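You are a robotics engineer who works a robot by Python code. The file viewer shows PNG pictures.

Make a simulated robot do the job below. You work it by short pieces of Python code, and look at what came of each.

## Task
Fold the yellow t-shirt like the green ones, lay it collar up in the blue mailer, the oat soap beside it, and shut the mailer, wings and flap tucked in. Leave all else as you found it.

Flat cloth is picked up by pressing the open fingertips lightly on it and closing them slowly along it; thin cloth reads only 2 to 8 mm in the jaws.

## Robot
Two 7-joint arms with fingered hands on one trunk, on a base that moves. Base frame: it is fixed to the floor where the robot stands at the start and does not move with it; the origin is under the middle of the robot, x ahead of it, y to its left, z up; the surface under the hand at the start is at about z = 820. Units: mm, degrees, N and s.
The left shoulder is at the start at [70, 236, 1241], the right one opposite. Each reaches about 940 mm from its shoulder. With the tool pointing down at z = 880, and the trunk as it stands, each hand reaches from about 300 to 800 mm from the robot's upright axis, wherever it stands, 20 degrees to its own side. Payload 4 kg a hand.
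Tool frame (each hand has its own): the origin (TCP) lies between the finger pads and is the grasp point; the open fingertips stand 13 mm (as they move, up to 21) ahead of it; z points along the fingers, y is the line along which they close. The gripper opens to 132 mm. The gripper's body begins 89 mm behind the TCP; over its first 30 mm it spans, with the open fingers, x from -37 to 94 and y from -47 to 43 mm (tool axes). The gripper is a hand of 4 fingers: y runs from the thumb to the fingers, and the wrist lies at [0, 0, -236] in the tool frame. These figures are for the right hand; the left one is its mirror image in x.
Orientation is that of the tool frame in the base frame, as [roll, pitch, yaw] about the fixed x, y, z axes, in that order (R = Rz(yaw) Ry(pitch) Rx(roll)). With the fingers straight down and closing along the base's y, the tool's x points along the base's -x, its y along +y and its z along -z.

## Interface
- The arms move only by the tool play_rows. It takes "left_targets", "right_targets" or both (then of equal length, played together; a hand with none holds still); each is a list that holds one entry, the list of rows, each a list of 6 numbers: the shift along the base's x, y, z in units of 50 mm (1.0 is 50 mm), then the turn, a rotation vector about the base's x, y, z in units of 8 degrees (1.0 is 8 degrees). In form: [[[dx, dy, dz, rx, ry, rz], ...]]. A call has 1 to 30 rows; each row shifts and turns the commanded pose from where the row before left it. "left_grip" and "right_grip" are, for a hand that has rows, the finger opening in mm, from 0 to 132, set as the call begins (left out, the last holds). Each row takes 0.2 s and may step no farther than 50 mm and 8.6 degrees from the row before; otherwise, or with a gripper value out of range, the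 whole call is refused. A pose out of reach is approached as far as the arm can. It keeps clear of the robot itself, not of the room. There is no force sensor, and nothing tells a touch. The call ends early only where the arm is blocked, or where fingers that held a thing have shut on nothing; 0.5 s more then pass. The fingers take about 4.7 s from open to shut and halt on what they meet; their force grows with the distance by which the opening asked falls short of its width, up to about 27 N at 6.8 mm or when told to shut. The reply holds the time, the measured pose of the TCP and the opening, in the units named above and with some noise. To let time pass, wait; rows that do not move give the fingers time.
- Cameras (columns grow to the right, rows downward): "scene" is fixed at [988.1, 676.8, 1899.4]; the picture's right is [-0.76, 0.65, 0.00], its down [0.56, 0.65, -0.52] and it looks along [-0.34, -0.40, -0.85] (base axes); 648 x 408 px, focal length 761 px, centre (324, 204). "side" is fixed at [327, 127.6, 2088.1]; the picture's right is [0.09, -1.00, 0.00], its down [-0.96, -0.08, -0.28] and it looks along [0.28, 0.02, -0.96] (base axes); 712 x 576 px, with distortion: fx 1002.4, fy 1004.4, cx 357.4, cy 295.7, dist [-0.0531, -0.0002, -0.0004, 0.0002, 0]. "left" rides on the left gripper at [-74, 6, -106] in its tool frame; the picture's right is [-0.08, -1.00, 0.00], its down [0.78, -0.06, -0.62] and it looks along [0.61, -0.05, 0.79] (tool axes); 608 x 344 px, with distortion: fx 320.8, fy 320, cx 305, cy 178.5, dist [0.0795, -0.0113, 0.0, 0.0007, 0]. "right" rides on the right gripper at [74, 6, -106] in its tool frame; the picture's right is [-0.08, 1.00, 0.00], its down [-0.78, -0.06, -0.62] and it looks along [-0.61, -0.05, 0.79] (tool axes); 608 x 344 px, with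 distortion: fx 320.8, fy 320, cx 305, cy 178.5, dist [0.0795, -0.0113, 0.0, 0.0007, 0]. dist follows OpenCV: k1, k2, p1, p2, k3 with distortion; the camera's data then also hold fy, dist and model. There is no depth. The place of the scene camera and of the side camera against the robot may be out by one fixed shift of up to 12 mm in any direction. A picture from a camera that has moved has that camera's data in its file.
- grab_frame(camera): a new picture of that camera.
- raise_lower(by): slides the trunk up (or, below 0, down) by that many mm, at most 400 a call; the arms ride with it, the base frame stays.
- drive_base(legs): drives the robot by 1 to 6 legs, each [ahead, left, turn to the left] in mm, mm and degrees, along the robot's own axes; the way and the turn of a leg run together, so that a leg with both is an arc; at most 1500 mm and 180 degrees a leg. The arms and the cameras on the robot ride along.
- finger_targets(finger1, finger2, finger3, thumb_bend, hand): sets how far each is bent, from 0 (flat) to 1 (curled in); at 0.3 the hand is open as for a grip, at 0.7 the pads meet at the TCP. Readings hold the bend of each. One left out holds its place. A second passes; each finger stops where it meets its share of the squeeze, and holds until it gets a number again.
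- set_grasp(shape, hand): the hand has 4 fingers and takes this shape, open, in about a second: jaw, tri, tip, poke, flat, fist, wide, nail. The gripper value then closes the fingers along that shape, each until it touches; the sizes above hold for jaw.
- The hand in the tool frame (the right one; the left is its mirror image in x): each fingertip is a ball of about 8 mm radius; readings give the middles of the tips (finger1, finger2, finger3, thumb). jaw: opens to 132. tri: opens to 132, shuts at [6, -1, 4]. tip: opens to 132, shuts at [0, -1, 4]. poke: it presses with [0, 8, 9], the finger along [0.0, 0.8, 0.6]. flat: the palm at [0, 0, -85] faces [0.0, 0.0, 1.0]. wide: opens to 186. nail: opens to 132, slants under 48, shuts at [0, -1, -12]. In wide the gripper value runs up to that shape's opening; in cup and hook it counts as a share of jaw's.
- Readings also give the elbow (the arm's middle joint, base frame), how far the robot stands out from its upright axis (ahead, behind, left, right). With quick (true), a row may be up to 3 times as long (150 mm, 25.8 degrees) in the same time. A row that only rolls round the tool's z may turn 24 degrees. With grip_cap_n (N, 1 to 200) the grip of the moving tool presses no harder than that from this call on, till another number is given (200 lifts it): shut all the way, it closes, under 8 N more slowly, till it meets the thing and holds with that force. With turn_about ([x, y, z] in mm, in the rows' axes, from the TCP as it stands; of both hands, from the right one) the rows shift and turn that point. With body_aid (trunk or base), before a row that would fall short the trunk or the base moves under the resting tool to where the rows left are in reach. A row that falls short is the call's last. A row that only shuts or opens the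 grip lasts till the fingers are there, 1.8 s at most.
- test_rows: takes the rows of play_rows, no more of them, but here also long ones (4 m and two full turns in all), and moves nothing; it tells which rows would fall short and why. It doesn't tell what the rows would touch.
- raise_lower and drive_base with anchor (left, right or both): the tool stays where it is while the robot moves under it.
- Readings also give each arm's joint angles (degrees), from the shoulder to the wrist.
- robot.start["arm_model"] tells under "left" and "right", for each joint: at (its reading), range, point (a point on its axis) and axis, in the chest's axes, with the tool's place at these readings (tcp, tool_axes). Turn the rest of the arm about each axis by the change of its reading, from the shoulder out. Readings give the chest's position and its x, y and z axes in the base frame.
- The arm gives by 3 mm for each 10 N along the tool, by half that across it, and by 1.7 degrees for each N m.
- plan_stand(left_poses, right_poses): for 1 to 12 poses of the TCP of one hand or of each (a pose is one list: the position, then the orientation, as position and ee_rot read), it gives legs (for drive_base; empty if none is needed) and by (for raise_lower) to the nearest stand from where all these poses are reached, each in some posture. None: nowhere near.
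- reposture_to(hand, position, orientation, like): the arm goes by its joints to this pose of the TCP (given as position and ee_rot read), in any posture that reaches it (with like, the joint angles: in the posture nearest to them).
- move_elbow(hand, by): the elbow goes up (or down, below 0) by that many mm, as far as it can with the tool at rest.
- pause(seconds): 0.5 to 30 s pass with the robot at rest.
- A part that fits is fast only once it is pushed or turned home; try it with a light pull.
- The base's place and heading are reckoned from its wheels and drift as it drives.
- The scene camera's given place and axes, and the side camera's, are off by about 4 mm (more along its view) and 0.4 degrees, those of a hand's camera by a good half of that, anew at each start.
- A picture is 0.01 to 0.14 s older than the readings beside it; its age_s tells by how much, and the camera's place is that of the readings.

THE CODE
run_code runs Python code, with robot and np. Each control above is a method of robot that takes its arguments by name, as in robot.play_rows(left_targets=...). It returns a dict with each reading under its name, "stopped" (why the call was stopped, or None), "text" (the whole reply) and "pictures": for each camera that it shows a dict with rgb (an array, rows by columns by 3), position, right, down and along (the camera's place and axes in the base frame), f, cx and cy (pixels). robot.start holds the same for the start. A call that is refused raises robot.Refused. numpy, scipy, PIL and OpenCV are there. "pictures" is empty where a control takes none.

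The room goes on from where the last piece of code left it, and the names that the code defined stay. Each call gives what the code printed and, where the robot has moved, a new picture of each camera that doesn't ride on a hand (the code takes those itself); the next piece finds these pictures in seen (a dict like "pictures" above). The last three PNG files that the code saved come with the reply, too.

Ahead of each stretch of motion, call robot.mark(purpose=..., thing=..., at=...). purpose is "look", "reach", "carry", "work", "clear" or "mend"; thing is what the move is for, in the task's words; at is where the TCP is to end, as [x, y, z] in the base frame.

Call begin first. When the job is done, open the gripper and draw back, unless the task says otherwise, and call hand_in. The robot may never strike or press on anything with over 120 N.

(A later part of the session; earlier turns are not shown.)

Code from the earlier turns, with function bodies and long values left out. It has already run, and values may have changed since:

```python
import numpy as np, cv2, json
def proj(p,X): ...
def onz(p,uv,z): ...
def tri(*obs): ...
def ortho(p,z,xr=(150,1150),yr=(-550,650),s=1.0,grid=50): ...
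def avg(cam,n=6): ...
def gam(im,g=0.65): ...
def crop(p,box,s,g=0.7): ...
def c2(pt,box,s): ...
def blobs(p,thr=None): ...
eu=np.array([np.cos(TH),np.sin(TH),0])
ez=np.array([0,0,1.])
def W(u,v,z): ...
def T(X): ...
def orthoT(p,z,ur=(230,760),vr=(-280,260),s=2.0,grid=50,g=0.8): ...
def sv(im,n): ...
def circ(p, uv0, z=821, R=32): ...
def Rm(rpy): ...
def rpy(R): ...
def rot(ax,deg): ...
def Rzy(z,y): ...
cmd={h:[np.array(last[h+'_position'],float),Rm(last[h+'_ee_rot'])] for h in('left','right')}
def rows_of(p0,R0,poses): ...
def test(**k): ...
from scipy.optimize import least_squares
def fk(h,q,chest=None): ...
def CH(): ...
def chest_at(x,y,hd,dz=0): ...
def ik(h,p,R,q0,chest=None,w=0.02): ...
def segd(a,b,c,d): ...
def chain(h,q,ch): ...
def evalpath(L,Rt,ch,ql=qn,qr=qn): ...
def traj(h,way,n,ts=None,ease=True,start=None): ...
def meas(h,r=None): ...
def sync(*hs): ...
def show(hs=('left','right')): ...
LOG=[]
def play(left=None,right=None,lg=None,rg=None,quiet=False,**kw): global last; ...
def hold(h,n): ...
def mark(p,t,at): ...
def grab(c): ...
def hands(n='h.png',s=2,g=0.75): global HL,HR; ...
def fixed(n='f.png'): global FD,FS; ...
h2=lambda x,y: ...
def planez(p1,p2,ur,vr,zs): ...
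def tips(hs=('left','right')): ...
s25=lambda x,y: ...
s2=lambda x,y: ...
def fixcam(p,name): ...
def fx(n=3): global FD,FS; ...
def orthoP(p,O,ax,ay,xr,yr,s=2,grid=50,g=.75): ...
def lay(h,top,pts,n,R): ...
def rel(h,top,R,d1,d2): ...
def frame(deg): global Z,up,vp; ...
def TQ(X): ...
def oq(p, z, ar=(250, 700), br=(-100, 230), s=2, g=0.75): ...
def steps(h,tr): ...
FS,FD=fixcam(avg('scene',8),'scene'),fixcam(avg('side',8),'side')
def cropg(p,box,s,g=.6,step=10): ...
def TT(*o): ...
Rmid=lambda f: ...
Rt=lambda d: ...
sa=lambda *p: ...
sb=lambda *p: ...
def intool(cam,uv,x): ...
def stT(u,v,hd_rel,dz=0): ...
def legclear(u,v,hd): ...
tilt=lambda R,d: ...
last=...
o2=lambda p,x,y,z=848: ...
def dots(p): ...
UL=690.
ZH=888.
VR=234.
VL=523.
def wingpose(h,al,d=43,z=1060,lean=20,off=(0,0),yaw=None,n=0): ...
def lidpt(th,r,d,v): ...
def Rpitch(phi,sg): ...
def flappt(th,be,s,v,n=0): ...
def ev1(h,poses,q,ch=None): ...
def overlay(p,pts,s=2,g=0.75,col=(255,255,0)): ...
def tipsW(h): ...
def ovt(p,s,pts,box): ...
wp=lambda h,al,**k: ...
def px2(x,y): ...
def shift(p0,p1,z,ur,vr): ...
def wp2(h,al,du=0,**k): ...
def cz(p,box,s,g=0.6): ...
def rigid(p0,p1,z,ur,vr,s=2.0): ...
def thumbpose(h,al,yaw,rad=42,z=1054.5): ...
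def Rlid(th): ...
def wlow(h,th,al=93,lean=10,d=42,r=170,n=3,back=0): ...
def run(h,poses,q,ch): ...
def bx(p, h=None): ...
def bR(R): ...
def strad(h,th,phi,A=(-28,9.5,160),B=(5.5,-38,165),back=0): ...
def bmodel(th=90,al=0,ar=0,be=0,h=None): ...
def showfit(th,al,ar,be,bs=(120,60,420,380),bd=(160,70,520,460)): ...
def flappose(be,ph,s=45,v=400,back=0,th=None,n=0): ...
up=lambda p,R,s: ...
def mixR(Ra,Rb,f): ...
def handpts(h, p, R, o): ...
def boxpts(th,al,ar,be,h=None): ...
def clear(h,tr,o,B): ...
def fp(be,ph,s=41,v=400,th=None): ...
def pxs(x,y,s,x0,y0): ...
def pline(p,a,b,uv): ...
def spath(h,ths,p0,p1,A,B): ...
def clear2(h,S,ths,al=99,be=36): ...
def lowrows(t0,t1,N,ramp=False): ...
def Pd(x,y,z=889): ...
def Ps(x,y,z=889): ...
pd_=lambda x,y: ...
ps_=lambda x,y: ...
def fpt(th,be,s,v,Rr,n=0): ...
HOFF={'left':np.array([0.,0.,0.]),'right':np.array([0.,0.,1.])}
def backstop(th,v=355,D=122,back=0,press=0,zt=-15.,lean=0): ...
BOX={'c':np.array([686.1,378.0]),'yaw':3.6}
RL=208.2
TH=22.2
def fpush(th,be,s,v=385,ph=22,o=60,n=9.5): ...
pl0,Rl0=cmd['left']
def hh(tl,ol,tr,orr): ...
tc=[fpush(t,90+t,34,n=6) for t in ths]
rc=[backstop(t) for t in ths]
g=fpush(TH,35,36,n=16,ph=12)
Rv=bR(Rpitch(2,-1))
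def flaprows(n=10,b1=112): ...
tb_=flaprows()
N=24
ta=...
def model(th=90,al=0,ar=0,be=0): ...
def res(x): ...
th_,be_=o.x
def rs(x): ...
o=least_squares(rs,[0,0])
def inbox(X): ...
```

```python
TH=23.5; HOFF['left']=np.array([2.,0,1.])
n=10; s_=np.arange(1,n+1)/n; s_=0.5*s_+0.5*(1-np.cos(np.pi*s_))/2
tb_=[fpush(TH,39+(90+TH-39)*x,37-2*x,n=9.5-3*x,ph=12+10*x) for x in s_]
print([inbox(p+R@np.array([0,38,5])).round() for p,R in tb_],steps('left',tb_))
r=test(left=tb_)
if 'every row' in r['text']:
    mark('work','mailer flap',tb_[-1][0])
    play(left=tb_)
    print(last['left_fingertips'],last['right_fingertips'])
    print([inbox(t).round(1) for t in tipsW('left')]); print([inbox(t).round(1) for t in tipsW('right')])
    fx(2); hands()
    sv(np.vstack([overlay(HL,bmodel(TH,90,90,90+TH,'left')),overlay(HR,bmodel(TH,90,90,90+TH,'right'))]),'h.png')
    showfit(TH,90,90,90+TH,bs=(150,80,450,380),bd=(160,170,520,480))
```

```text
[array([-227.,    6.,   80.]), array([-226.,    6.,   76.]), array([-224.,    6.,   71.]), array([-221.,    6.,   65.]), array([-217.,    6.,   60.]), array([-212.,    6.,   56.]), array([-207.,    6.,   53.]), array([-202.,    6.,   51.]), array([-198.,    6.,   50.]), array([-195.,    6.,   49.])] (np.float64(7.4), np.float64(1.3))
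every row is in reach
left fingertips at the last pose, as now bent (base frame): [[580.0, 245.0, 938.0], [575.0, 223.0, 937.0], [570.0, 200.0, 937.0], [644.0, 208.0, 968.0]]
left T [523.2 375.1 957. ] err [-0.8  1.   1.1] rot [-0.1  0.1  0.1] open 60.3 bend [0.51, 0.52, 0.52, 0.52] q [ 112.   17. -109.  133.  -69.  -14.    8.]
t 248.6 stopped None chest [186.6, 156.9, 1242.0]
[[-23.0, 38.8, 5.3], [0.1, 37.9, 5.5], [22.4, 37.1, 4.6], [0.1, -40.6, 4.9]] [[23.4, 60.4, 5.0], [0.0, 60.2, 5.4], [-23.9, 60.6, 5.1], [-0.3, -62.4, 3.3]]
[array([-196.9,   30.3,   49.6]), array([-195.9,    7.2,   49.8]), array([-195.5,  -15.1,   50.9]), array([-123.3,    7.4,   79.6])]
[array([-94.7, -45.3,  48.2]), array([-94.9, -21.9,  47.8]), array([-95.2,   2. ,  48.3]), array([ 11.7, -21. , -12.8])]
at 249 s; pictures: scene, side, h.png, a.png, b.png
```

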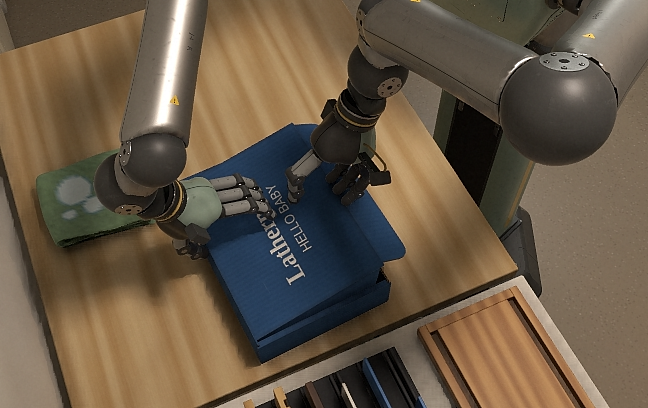

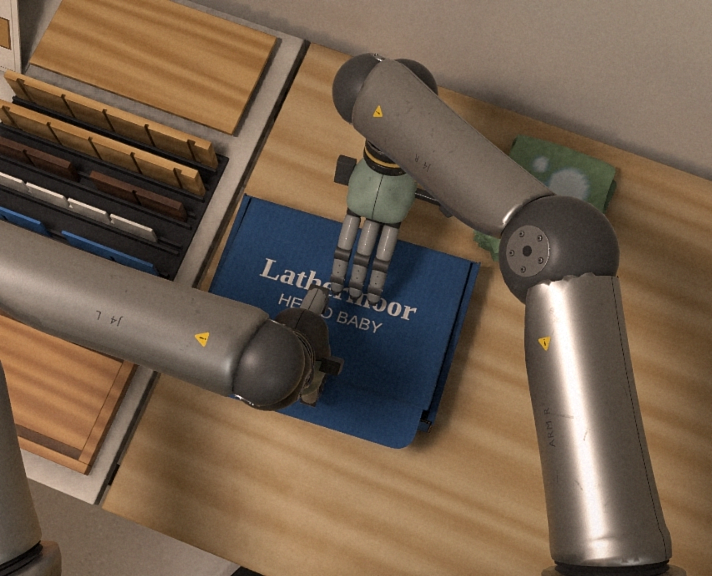

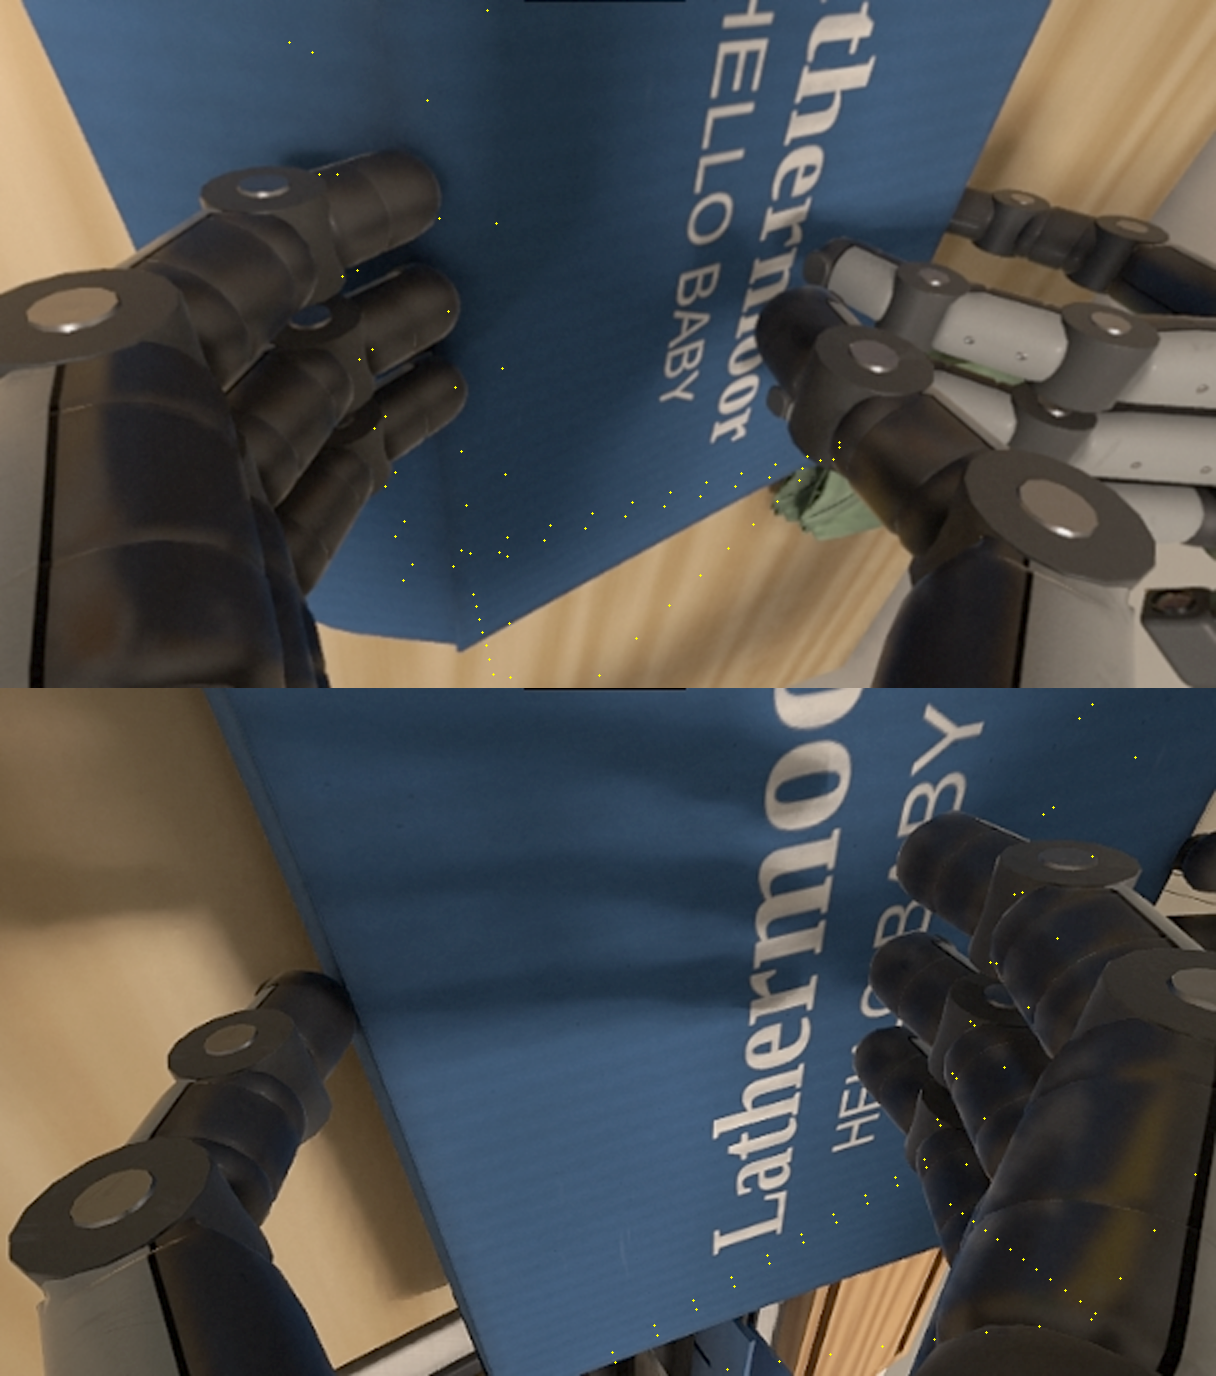

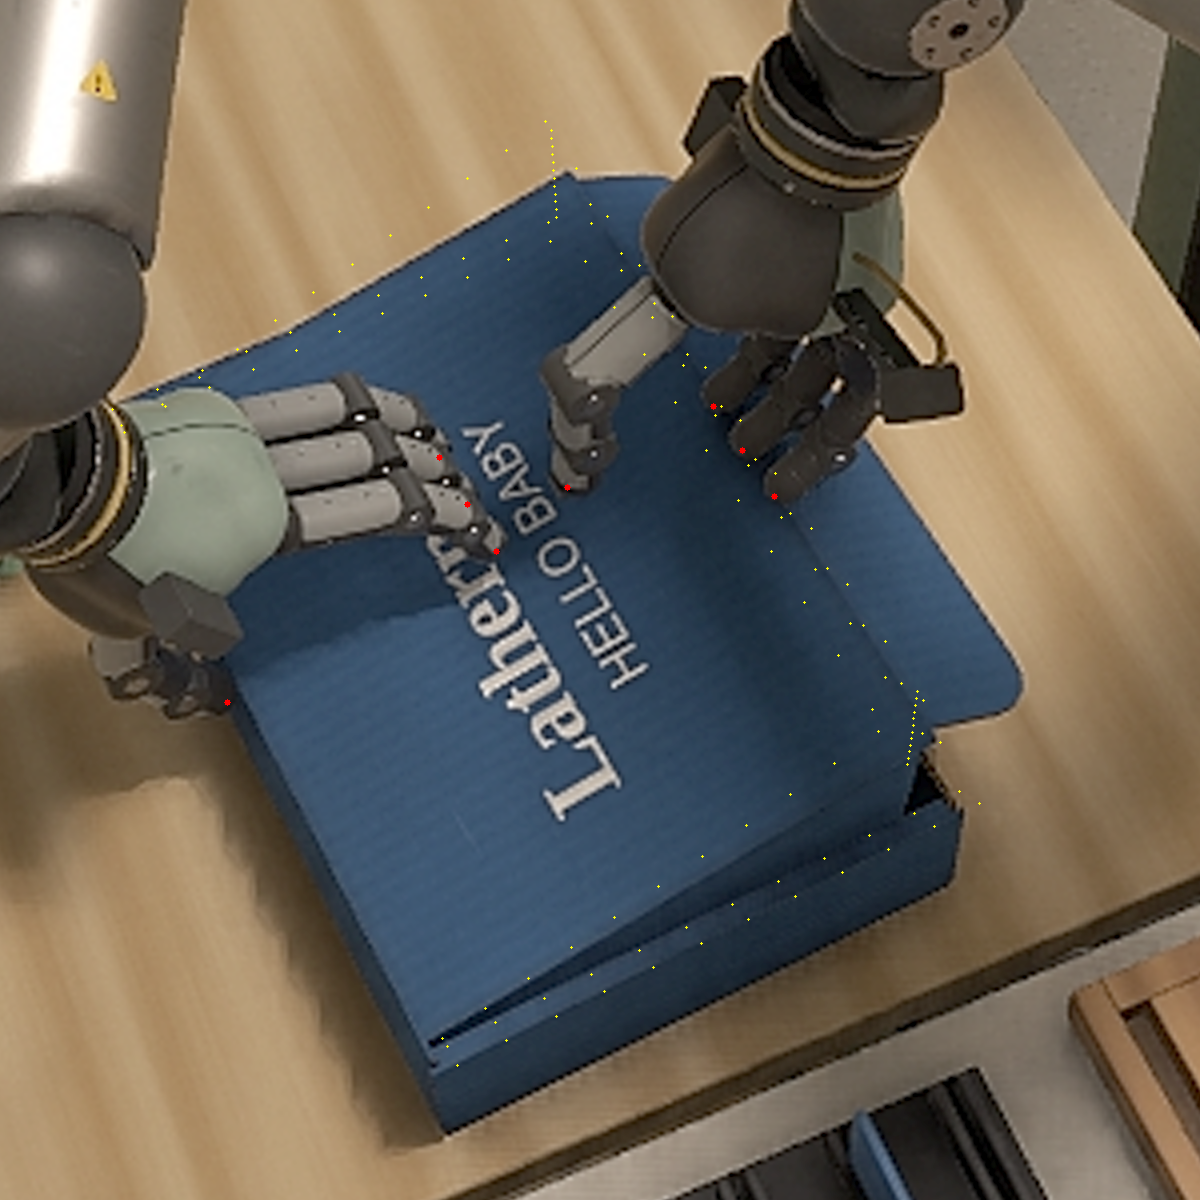

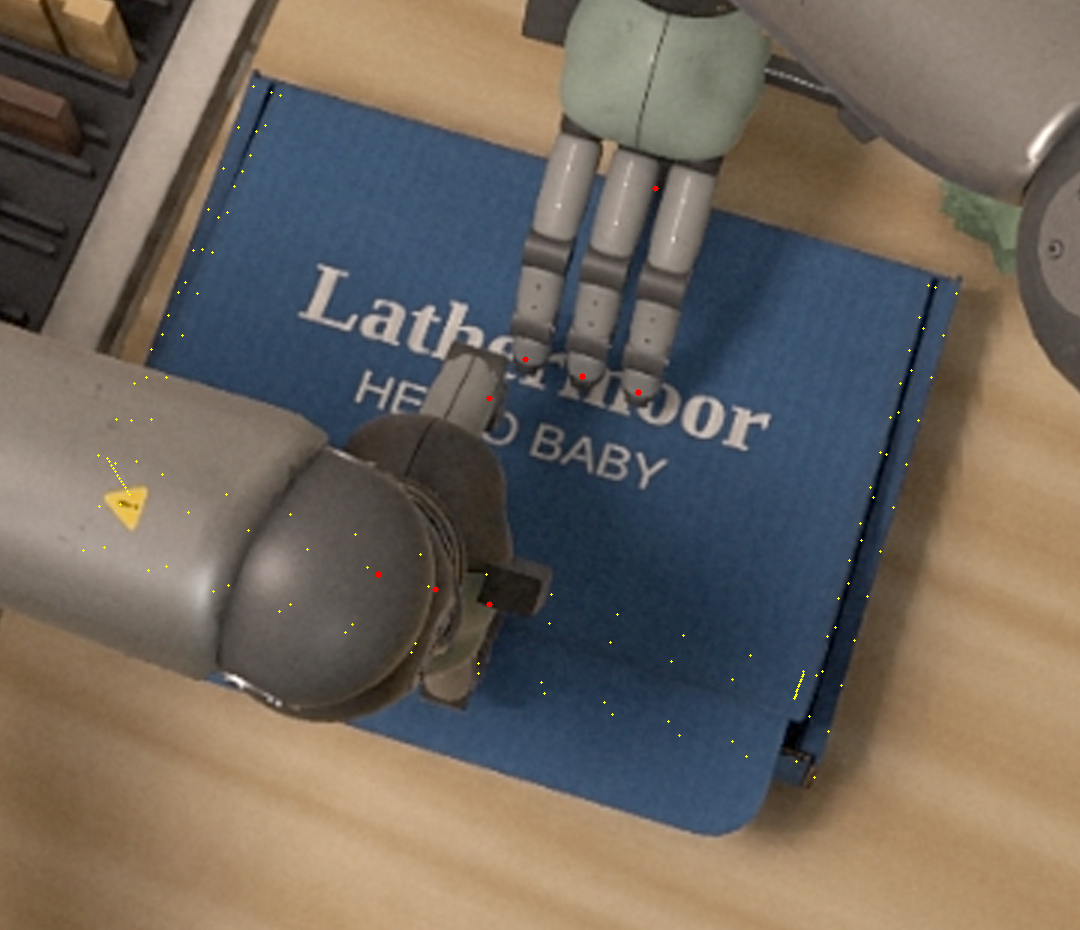

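```python
print('corners',T(onz(FD,pd_(256,71),889)).round(1),T(onz(FD,pd_(961,279),889)).round(1),T(onz(FD,pd_(815,759),889)).round(1))
BOX={'c':np.array([691.0,377.8]),'yaw':3.7}
def ball(u,z,ph,v=10,o=60):
    R=Rpitch(ph,-1); return bx(W(UL+u,378.5+v,ZH+z)-R@np.array([0,o/2+8,5]),'left'),bR(R)
print(inbox(cmd['left'][0]+cmd['left'][1]@np.array([0,38,5])).round())
tm=traj('left',[ball(-212,88,18),ball(-245,97,14),ball(-270,84,13)],11)
r=test(left=tm)
if 'every row' in r['text']:
    mark('mend','mailer flap',tm[-1][0])
    play(left=tm)
    print([inbox(t).round(1) for t in tipsW('left')]); print([inbox(t).round(1) for t in tipsW('right')])
    fx(3); hands()
    sv(np.vstack([overlay(HL,bmodel(20,90,90,34,'left')),overlay(HR,bmodel(20,90,90,34,'right'))]),'h.png')
    showfit(20,90,90,34,bs=(150,80,450,380),bd=(160,170,520,480))
```

```text
corners [683.2 535.9 889. ] [702.4 221.6 889. ] [489.1 210.5 889. ]
[-200.    7.   49.]
every row is in reach
left fingertips at the last pose, as now bent (base frame): [[513.0, 263.0, 974.0], [509.0, 240.0, 974.0], [504.0, 217.0, 973.0], [583.0, 224.0, 992.0]]
left T [458.6 373.2 987.2] err [-0.1  0.5  0.8] rot [-0.3 -0.   0.1] open 60.0 bend [0.52, 0.52, 0.51, 0.52] q [ 117.   20. -103.  140.  -71.    1.   13.]
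t 251.4 stopped None chest [186.9, 157.0, 1241.1]
[array([-267.7,   32.8,   85.9]), array([-267. ,   10.3,   83.9]), array([-269.8,  -13.1,   84.8]), array([-191.6,   10.4,  103.6])]
[array([-100. ,  -44.5,   48.4]), array([-100.1,  -21.1,   48. ]), array([-100.4,    2.8,   48.5]), array([  5.7, -20.6, -12.1])]
at 251 s; pictures: scene, side, h.png, a.png, b.png
```

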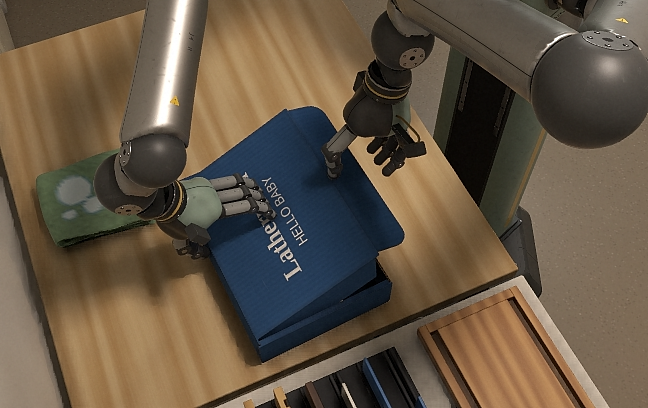

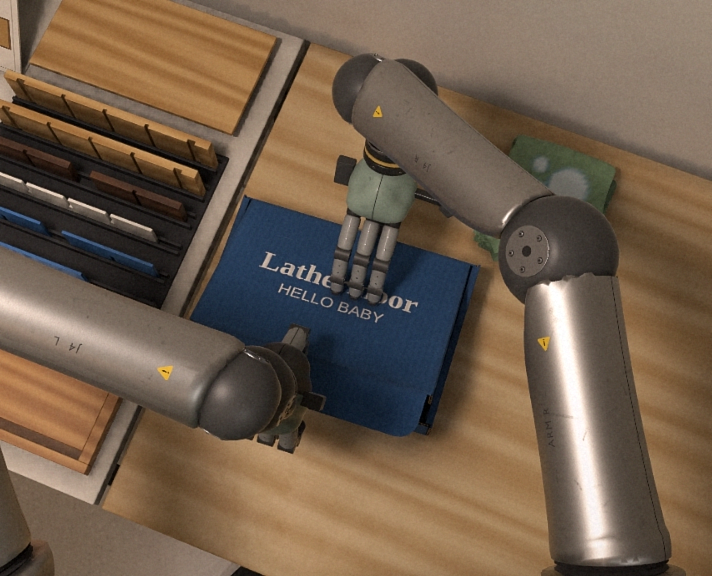

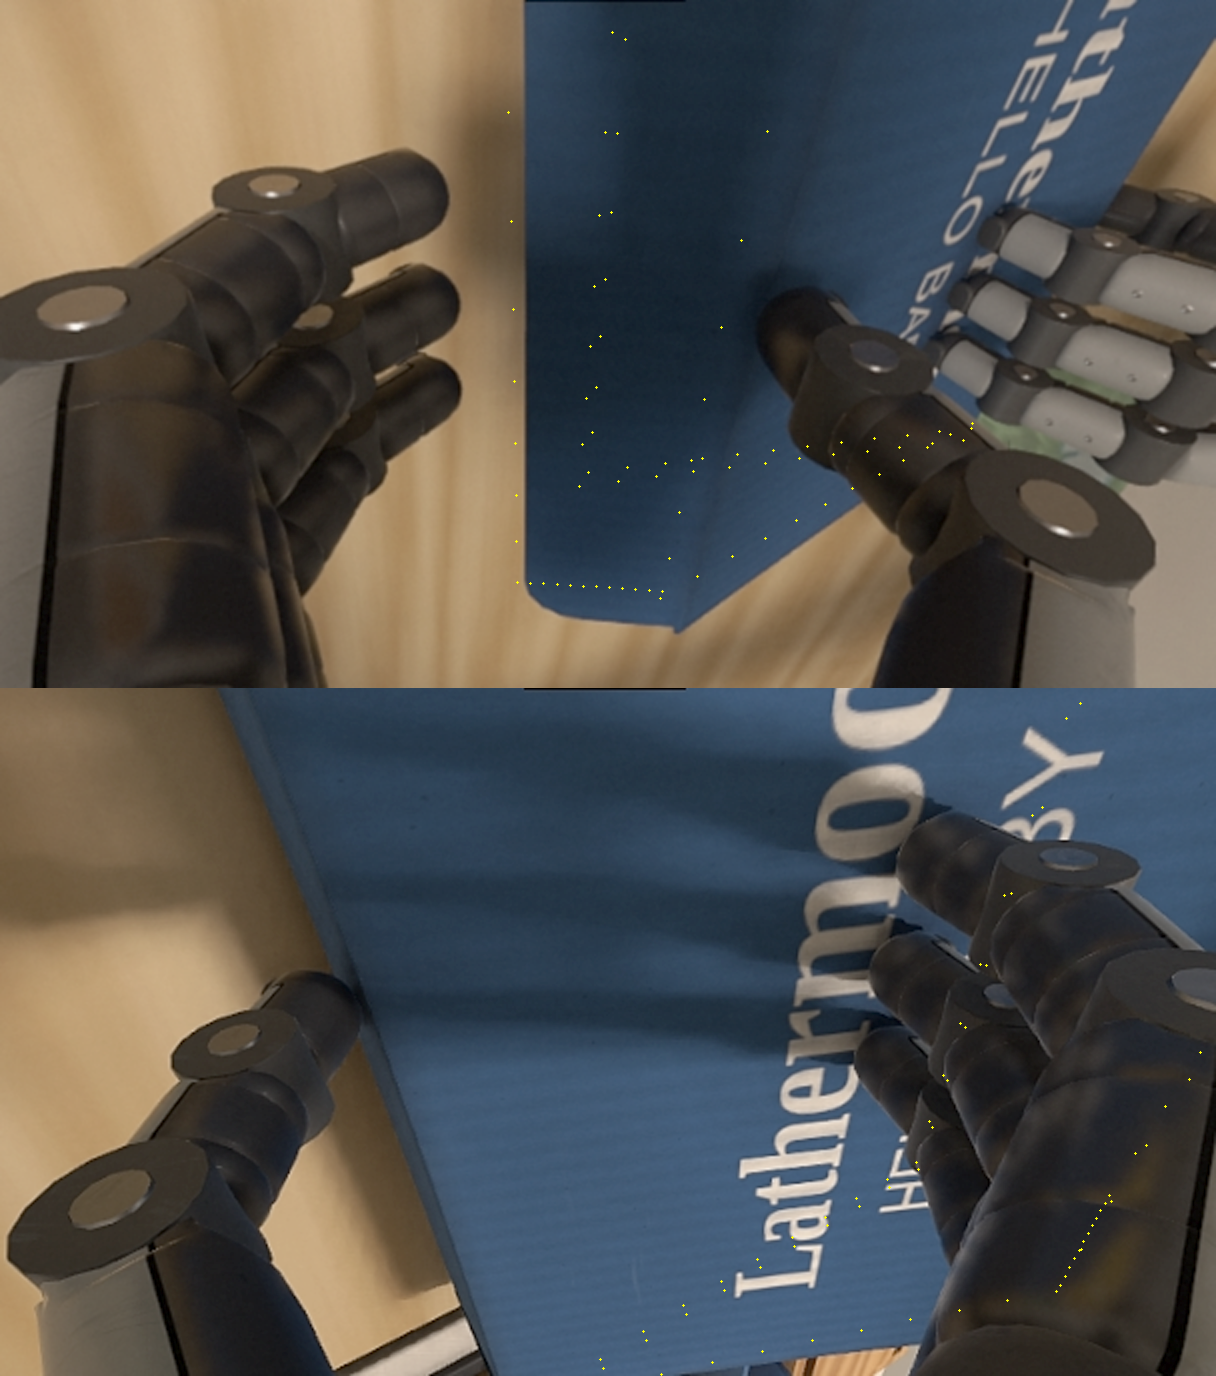

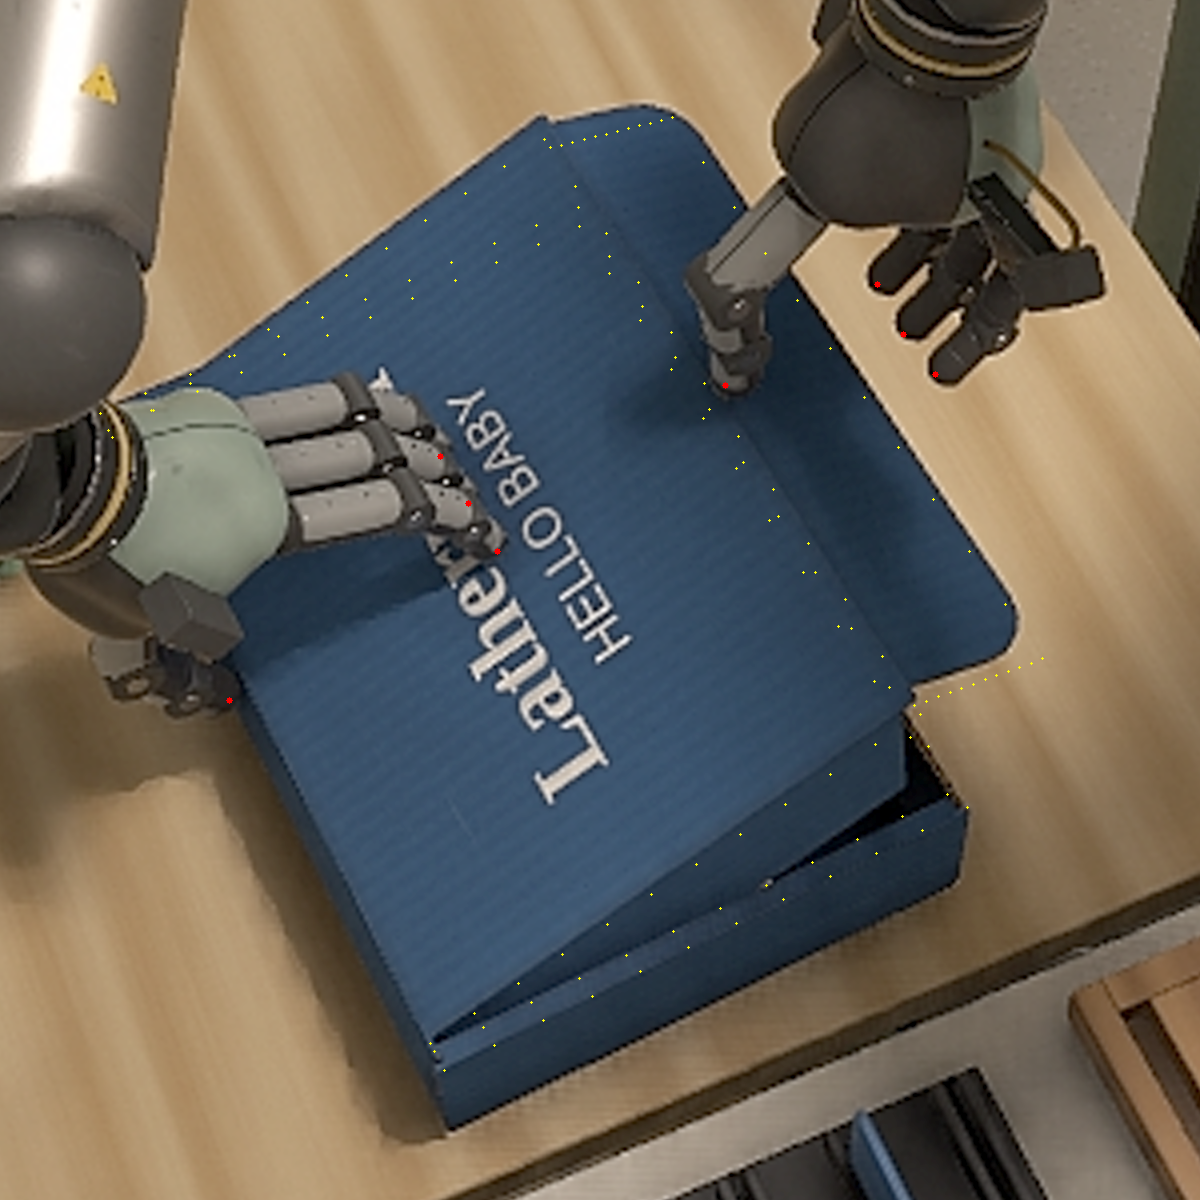

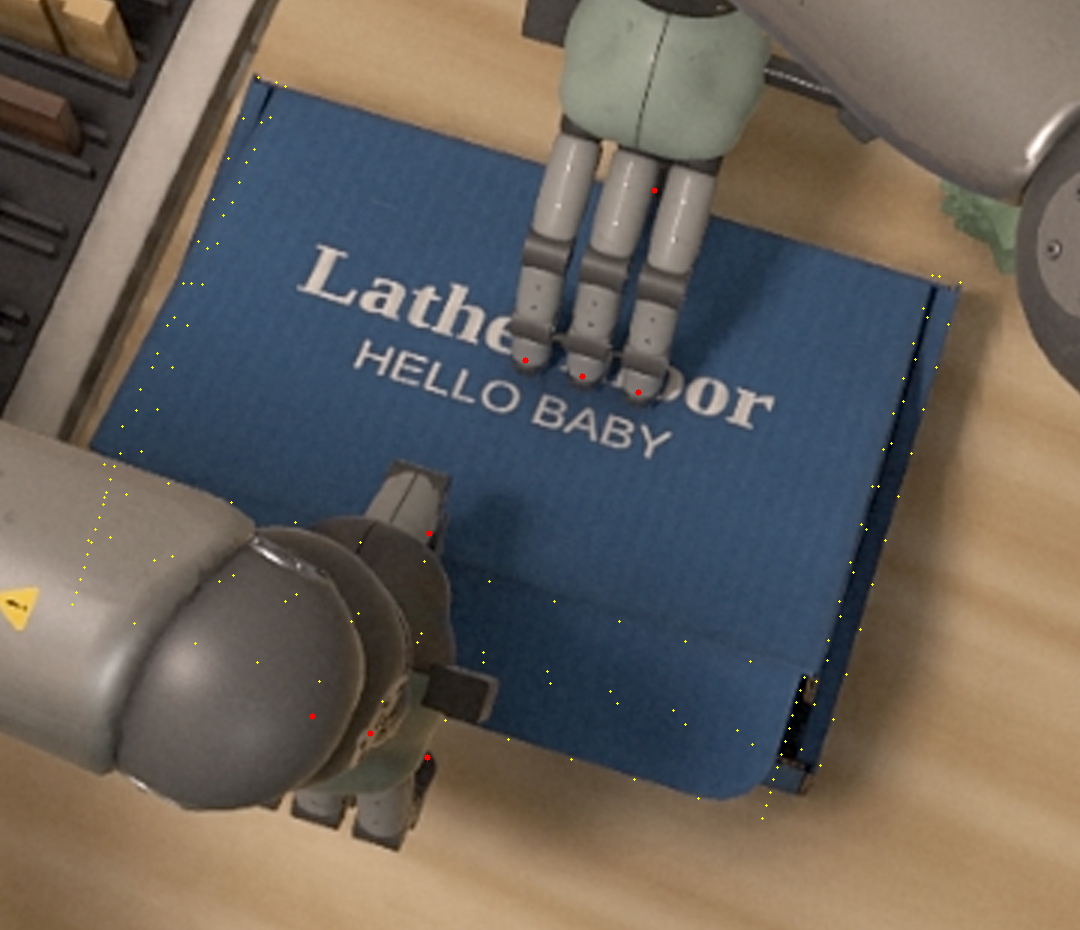

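```python
def res(x):
    global BOX
    BOX={'c':x[:2],'yaw':x[2]}; th,be=x[3:]; r=[]; pj=lambda p,X:proj(p,bx(X)[None])[0]
    r+=list(pj(FD,W(692,535,889))-pd_(255,74))+list(pj(FD,W(692,222,889))-pd_(961,286))+list(pj(FD,W(476,222,889))-pd_(815,769))
    r+=list(pj(FS,W(692,535,889))-ps_(435,1064))+list(pj(FS,W(476,535,889))-ps_(968,812))
    r+=list(pj(FS,lidpt(th,RL+1.5,-1.5,378.5-146.6))-ps_(542,114))+list(pj(FS,lidpt(th,RL+1.5,-1.5,378.5+146.6))-ps_(912,701))
    r+=list(pj(FD,lidpt(th,RL+1.5,-1.5,378.5-146.6))-pd_(822,677))+list(pj(FD,lidpt(th,RL+1.5,-1.5,378.5+146.6))-pd_(90,447))
    for uv in[(800,276),(900,427),(1000,577)]: r.append(pline(FS,bx(fpt(th,be,56,VL,RL,1.5)),bx(fpt(th,be,56,VR,RL,1.5)),ps_(*uv)))
    for uv in[(500,731),(690,796)]: r.append(pline(FD,bx(fpt(th,be,56,VL,RL)),bx(fpt(th,be,56,VR,RL)),pd_(*uv)))
    return np.array(r)
o=least_squares(res,[689,378,3.7,23,34]); print(o.x.round(1),o.fun.round(1)); res(o.x); th_,be_=o.x[3:]
E=inbox(bx(fpt(th_,be_,56,388,RL,1.5))); print('edge top corner',E.round(1))
def rs(x):
    off=bR(np.eye(3))@W(x[0],0,x[1]); r=list(proj(HL,(bx(lidpt(th_,RL+1.5,-1.5,378.5-146.6))+off)[None])[0]-px2(678,633))
    for uv in[(525,30),(525,300),(526,560)]: r.append(pline(HL,bx(fpt(th_,be_,56,450,RL,1.5))+off,bx(fpt(th_,be_,56,VR,RL,1.5))+off,np.array(px2(*uv))))
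    return np.array(r)
o2=least_squares(rs,[0,0]); print('left offset u,z',o2.x.round(1),o2.fun.round(1))
p,R=meas('left'); nom=[p+R@np.array([x,38,5.3]) for x in(-23,0,23)]+[p+R@np.array([0,-40.4,4.3])]
print([inbox(t).round(1) for t in nom])
def circ(p,s,box,pts,g=0.55):
    x0,y0,x1,y1=box; im=np.ascontiguousarray(cz(p,box,s,g))
    for t in pts:
        x,y=(proj(p,t[None])[0]-[x0,y0]+.5)*s-.5; d=(t-np.array(p['position']))@np.array(p['along'])
        cv2.circle(im,(int(x),int(y)),int(8*p['f']/d*s),(255,0,0),1)
    return im
sv(circ(FS,12,(315,120,415,195),nom),'a.png'); sv(circ(HL,4,(160,50,440,240),nom),'b.png')
```

```text
[688.9 376.6   3.1  22.9  31.7] [ 2.2  0.3  0.1  0.2 -0.2  1.4  1.   1.3  0.5 -0.8  0.2  0.7  2.   1.7 -0.3 -0.   1.4  0.1 -0.2  0.   0.2 -0.5 -1.8]
edge top corner [-247.3    9.5   74.1]
left offset u,z [3.  3.4] [-3.1  0.5 -1.7 -0.5  1.3]
[array([-266.3,   31.5,   85.3]), array([-266. ,    8.5,   85.4]), array([-265.7,  -14.5,   85.5]), array([-189.8,    9.5,  104.2])]
at 251 s; pictures: a.png, b.png
```

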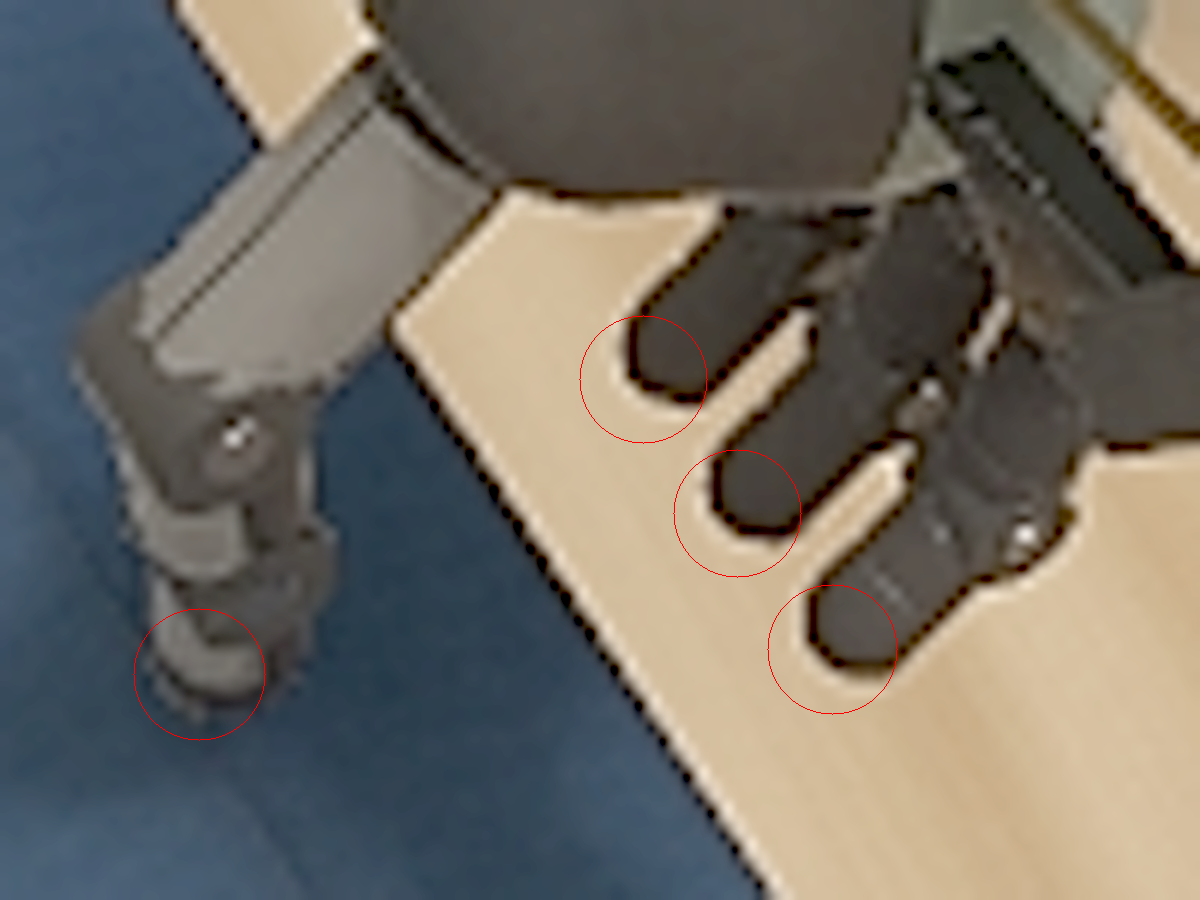

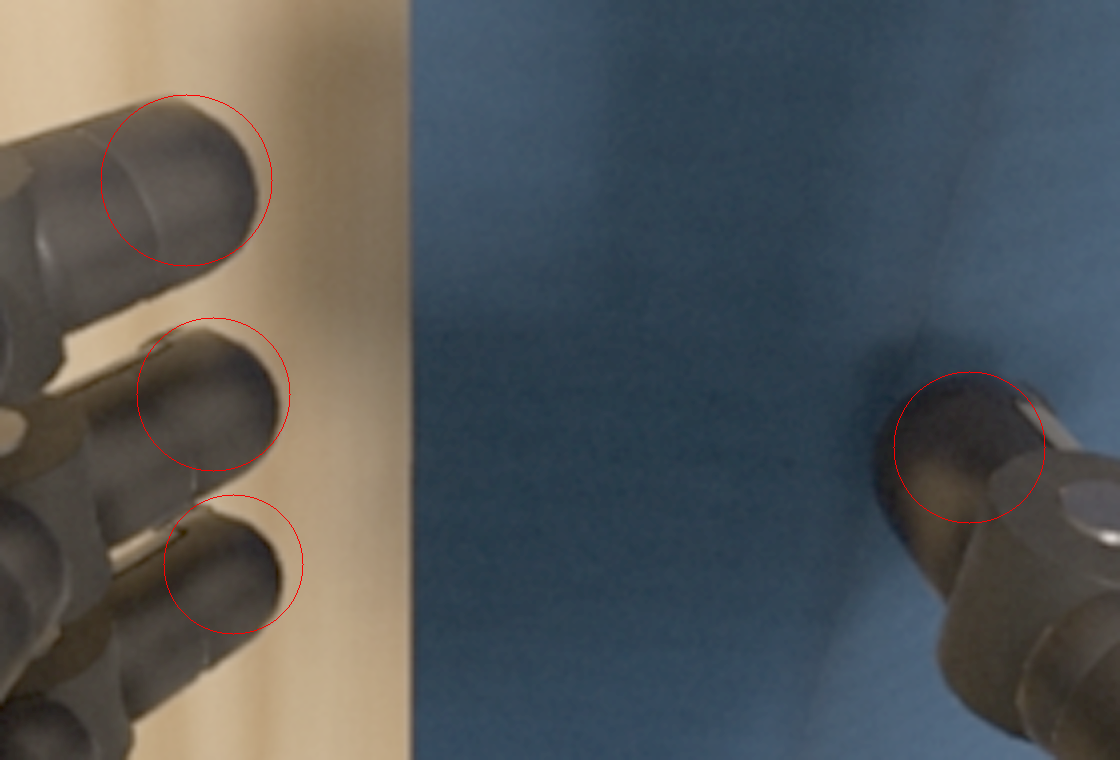

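```python
BOXN=dict(BOX)
def resb(x):
    global BOX
    BOX={'c':x[:2],'yaw':x[2]}; th=x[3]; r=[]; pj=lambda p,X:proj(p,bx(X)[None])[0]
    r+=list(pj(FD,W(692,535,889))-pd_(256,71))+list(pj(FD,W(692,222,889))-pd_(961,279))+list(pj(FD,W(476,222,889))-pd_(815,759))
    r+=list(pj(FS,W(692,535,889))-ps_(431,1068))+list(pj(FS,W(476,535,889))-ps_(962,816))
    r+=list(pj(FS,lidpt(th,RL+1.5,-1.5,378.5-146.6))-ps_(569,172))+list(pj(FS,lidpt(th,RL+1.5,-1.5,378.5+146.6))-ps_(932,746))
    r+=list(pj(FD,lidpt(th,RL+1.5,-1.5,378.5-146.6))-pd_(803,722))
    return np.array(r)
o3=least_squares(resb,[689,378,3.7,12]); print(o3.x.round(1),o3.fun.round(1)); resb(o3.x); t=np.radians(o3.x[3])
rr=LOG[-2]; p,R=meas('left',rr)
for tp in rr['left_fingertips'][:3]:
    q=inbox(p+R@np.array(tp)); print('r,n',round(-q[0]*np.cos(t)+q[2]*np.sin(t),1),round(q[0]*np.sin(t)+q[2]*np.cos(t),1))
BOX=BOXN
def rayd(p,uv): 
    X=onz(p,uv,900.); d=X-np.array(p['position']); return d/np.linalg.norm(d)
def cuz(p,uv,v):
    d=rayd(p,uv); c=inbox(np.array(p['position'])); dd=inbox(np.array(p['position'])+d)-c
    return c[[0,2]],dd[[0,2]]/np.linalg.norm(dd[[0,2]])
rows=[];rhs=[]
for nm,p,e,b in(('scene',FS,pxs(590,622,12,315,120),pxs(716,502,12,315,120)),('hand',HL,pxs(411,400,4,160,50),pxs(279,405,4,160,50))):
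    c,de=cuz(p,e,10); _,db=cuz(p,b,10); L=np.linalg.norm(c-E[[0,2]])
    n=np.array([-de[1],de[0]]); n*=np.sign(n[0])*-1
    gap=(db*(L-10))@n; print(nm,de.round(3),n.round(3),'gap',round(gap,1),'edge off',round((E[[0,2]]-c)@n,1)); rows.append(n); rhs.append(gap+7.3)
print('ball - edge (u,z)',np.linalg.solve(rows,rhs).round(1),' told',(inbox(nom[1])-E)[[0,2]].round(1))
```

```text
[692.  377.8   3.2  11.3] [ 1.8 -0.8  0.1 -0.2  0.3  1.9  0.6  1.8  0.6 -0.8 -0.1  0.2  1.5  1.   0.8 -1.1]
r,n 208.7 8.8
r,n 207.6 9.2
r,n 207.3 10.4
scene [-0.348 -0.937] [-0.937  0.348] gap 21.1 edge off 1.0
hand [ 0.128 -0.992] [-0.992 -0.128] gap 13.9 edge off 2.9
ball - edge (u,z) [-23.6  17.8]  told [-18.7  11.3]
at 251 s; pictures: none, as the robot has not moved
```

```python
HOFF['left']=np.array([0.,0,0])
b0=inbox(cmd['left'][0]+cmd['left'][1]@np.array([0,38,5])); print('cmd ball',b0.round(1))
DU,DZ=4.0,-1.0     # told = true + (DU,DZ)
TH=22.9; C=np.array([-RL*np.cos(np.radians(TH)),RL*np.sin(np.radians(TH))])
def edgeball(psi,ph,rel=(-7.8,1.2)):
    a=np.radians(psi); E=C+56*np.array([-np.cos(a),-np.sin(a)])+1.5*np.array([-np.sin(a),np.cos(a)])
    return ball(E[0]+rel[0]+DU,E[1]+rel[1]+DZ,ph,v=b0[1])
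ib=lambda t:inbox(t[0]+t[1]@np.array([0,38,5]))[[0,2]].round(1)
it=lambda t:inbox(t[0]+t[1]@np.array([0,-40.4,4.3]))[[0,2]]
g=edgeball(11,15); print(ib(g))
t1=traj('left',[(g[0]-7*eu+1*ez,g[1]),g],4)
t2=[edgeball(p,ph) for p,ph in((16,16),(23,17),(31,18.5),(39,20),(46,21.5),(50,22))]
t3=[edgeball(p,ph) for p,ph in((55,23),(63,25),(72,27),(81,29),(89,30.5),(93,31))]
for t in t1+t2+t3:
    q=it(t); print(ib(t),'thumb n',round((q[0]-DU)*np.sin(np.radians(TH))+q[1]*np.cos(np.radians(TH)),1))
r=test(left=t1+t2+t3)
```

```text
cmd ball [-266.     8.1   85. ]
[-250.8   72. ]
[-265.2   80.9] thumb n 16.8
[-261.6   75.4] thumb n 14.2
[-256.1   72.6] thumb n 14.3
[-250.8   72. ] thumb n 15.9
[-249.8   67.2] thumb n 12.9
[-247.7   60.7] thumb n 8.8
[-244.4   53.7] thumb n 5.2
[-240.1   47.1] thumb n 2.3
[-235.6   42. ] thumb n 0.8
[-232.7   39.3] thumb n -0.1
[-228.9   36.2] thumb n -0.5
[-222.4   32. ] thumb n 0.0
[-214.3   28.4] thumb n 1.6
[-205.8   26.1] thumb n 4.6
[-198.1   25.3] thumb n 8.0
[-194.2   25.2] thumb n 9.9
every row is in reach
left fingertips at the last pose, as now bent (base frame): [[584.0, 246.0, 914.0], [579.0, 224.0, 913.0], [573.0, 202.0, 913.0], [643.0, 209.0, 955.0]]
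at 251 s; pictures: scene, side
```

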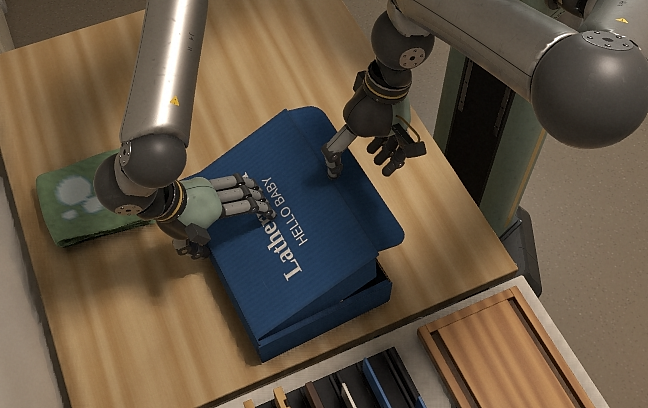

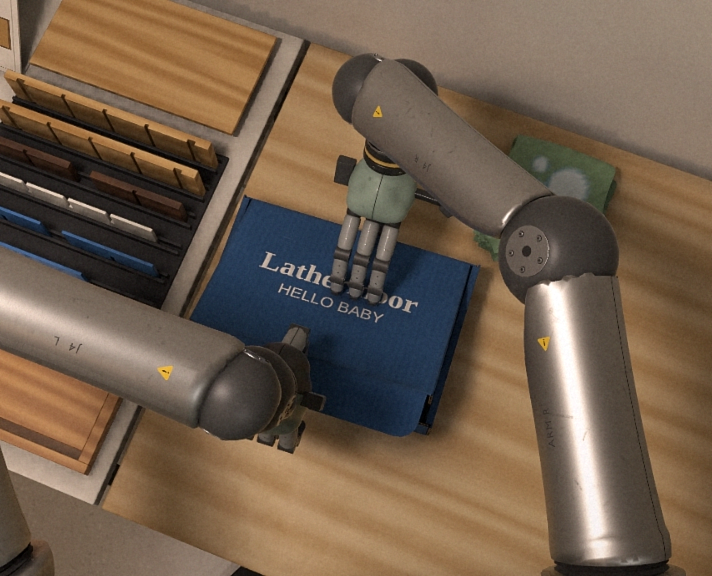

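```python
OL=100; VB=42
def edgeball(psi,ph=14,rel=(-7.8,1.2)):
    a=np.radians(psi); E=C+56*np.array([-np.cos(a),-np.sin(a)])+1.5*np.array([-np.sin(a),np.cos(a)])
    return ball(E[0]+rel[0]+DU,E[1]+rel[1]+DZ,ph,v=VB,o=OL)
ib=lambda t:inbox(t[0]+t[1]@np.array([0,58,5]))[[0,2]].round(1)
it=lambda t:inbox(t[0]+t[1]@np.array([0,-60.3,4.3]))[[0,2]]
g=edgeball(11); pre=(g[0]-9*eu+1*ez,g[1])
t0=traj('left',[pre],8)
t1=traj('left',[g],3,start=pre,ease=False)
t2=[edgeball(p) for p in(16,23,31,39,46,50)]
t3=[edgeball(p) for p in(55,63,72,81,89,93)]
for t in t1+t2+t3:
    q=it(t); print(ib(t),'thumb n',round((q[0]-DU)*np.sin(np.radians(TH))+q[1]*np.cos(np.radians(TH)),1))
al=t1+t2+t3; print(hh(al,OL,hold('right',len(al)),104))
r=test(left=t0+t1+t2+t3)
```

```text
[-256.8   72.7] thumb n 37.0
[-253.8   72.3] thumb n 37.9
[-250.8   72. ] thumb n 38.7
[-249.8   67.2] thumb n 34.7
[-247.7   60.7] thumb n 29.6
[-244.4   53.7] thumb n 24.4
[-240.1   47.1] thumb n 20.0
[-235.6   42. ] thumb n 17.0
[-232.7   39.3] thumb n 15.7
[-228.9   36.2] thumb n 14.3
[-222.4   32. ] thumb n 13.0
[-214.3   28.4] thumb n 12.8
[-205.8   26.1] thumb n 14.0
[-198.1   25.3] thumb n 16.2
[-194.2   25.2] thumb n 17.7
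[54, 52, 49, 47, 43, 39, 35, 32, 30, 28, 26, 23, 21, 20, 20]
every row is in reach
left fingertips at the last pose, as now bent (base frame): [[610.0, 275.0, 919.0], [605.0, 253.0, 918.0], [599.0, 230.0, 919.0], [679.0, 236.0, 939.0]]
at 251 s; pictures: scene, side
```

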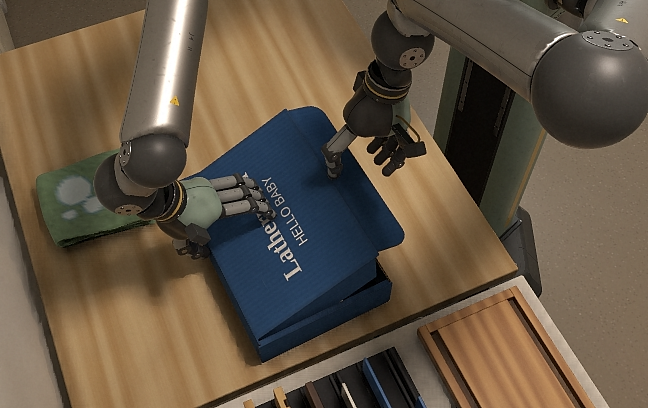

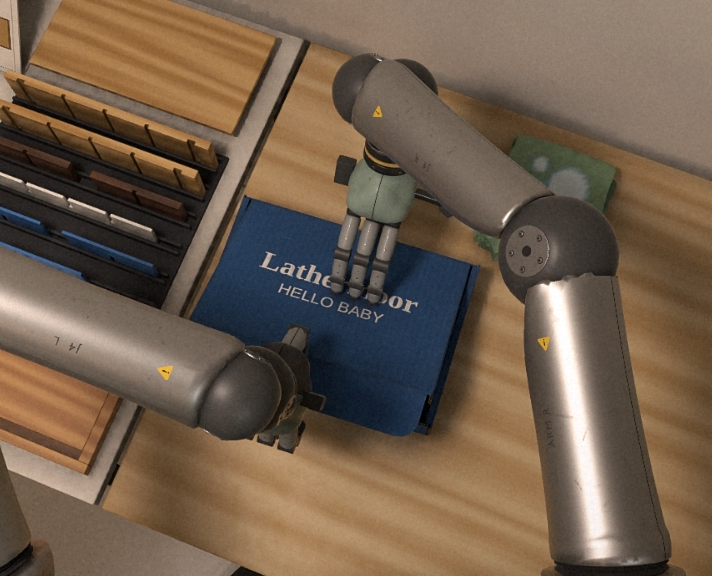

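```python
t1=[(g[0]-5*eu+.5*ez,g[1]),(g[0]-1*eu,g[1]),(g[0]+3*eu-1*ez,g[1])]
DU=8.0
t2=[edgeball(p) for p in(17,24,32,40,47,52)]
print([ib(t) for t in t1+t2])
mark('work','mailer flap',t2[-1][0])
play(left=t0+t1+t2,lg=OL)
print(last['left_fingertips'],last['right_fingertips'])
print([inbox(t).round(1) for t in tipsW('left')]); print([inbox(t).round(1) for t in tipsW('right')])
fx(2); hands()
sv(np.vstack([overlay(HL,bmodel(TH,90,90,TH+52,'left')),overlay(HR,bmodel(TH,90,90,TH+52,'right'))]),'h.png')
showfit(TH,90,90,TH+52,bs=(150,80,450,380),bd=(160,170,520,480))
```

```text
[array([-255.8,   72.5]), array([-251.8,   72. ]), array([-247.9,   71. ]), array([-245.6,   66.3]), array([-243.4,   59.8]), array([-239.9,   52.8]), array([-235.5,   46.4]), array([-230.9,   41.3]), array([-227.2,   38. ])]
left T [512.7 410.4 945.8] err [-2.   1.2  0.9] rot [0.4 0.6 0.2] open 100.6 bend [0.39, 0.39, 0.39, 0.39] q [ 111.   24. -110.  130.  -68.   -6.   -3.]
t 255.3 stopped None chest [186.5, 157.1, 1241.4]
[[-23.3, 59.4, 5.3], [0.5, 59.0, 5.1], [23.0, 58.8, 5.2], [-0.5, -60.5, 3.4]] [[23.4, 60.4, 5.0], [0.0, 60.2, 5.4], [-23.9, 60.6, 5.1], [-0.1, -63.5, 3.1]]
[array([-230.8,   66.5,   39.1]), array([-230.4,   42.7,   39.3]), array([-230.1,   20.2,   39.1]), array([-114.5,   44. ,   68.4])]
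[array([-97.1, -44.4,  48.5]), array([-97.4, -21. ,  48.1]), array([-97.9,   2.9,  48.6]), array([ 10.3, -19.3, -12.7])]
at 255 s; pictures: scene, side, h.png, a.png, b.png
```

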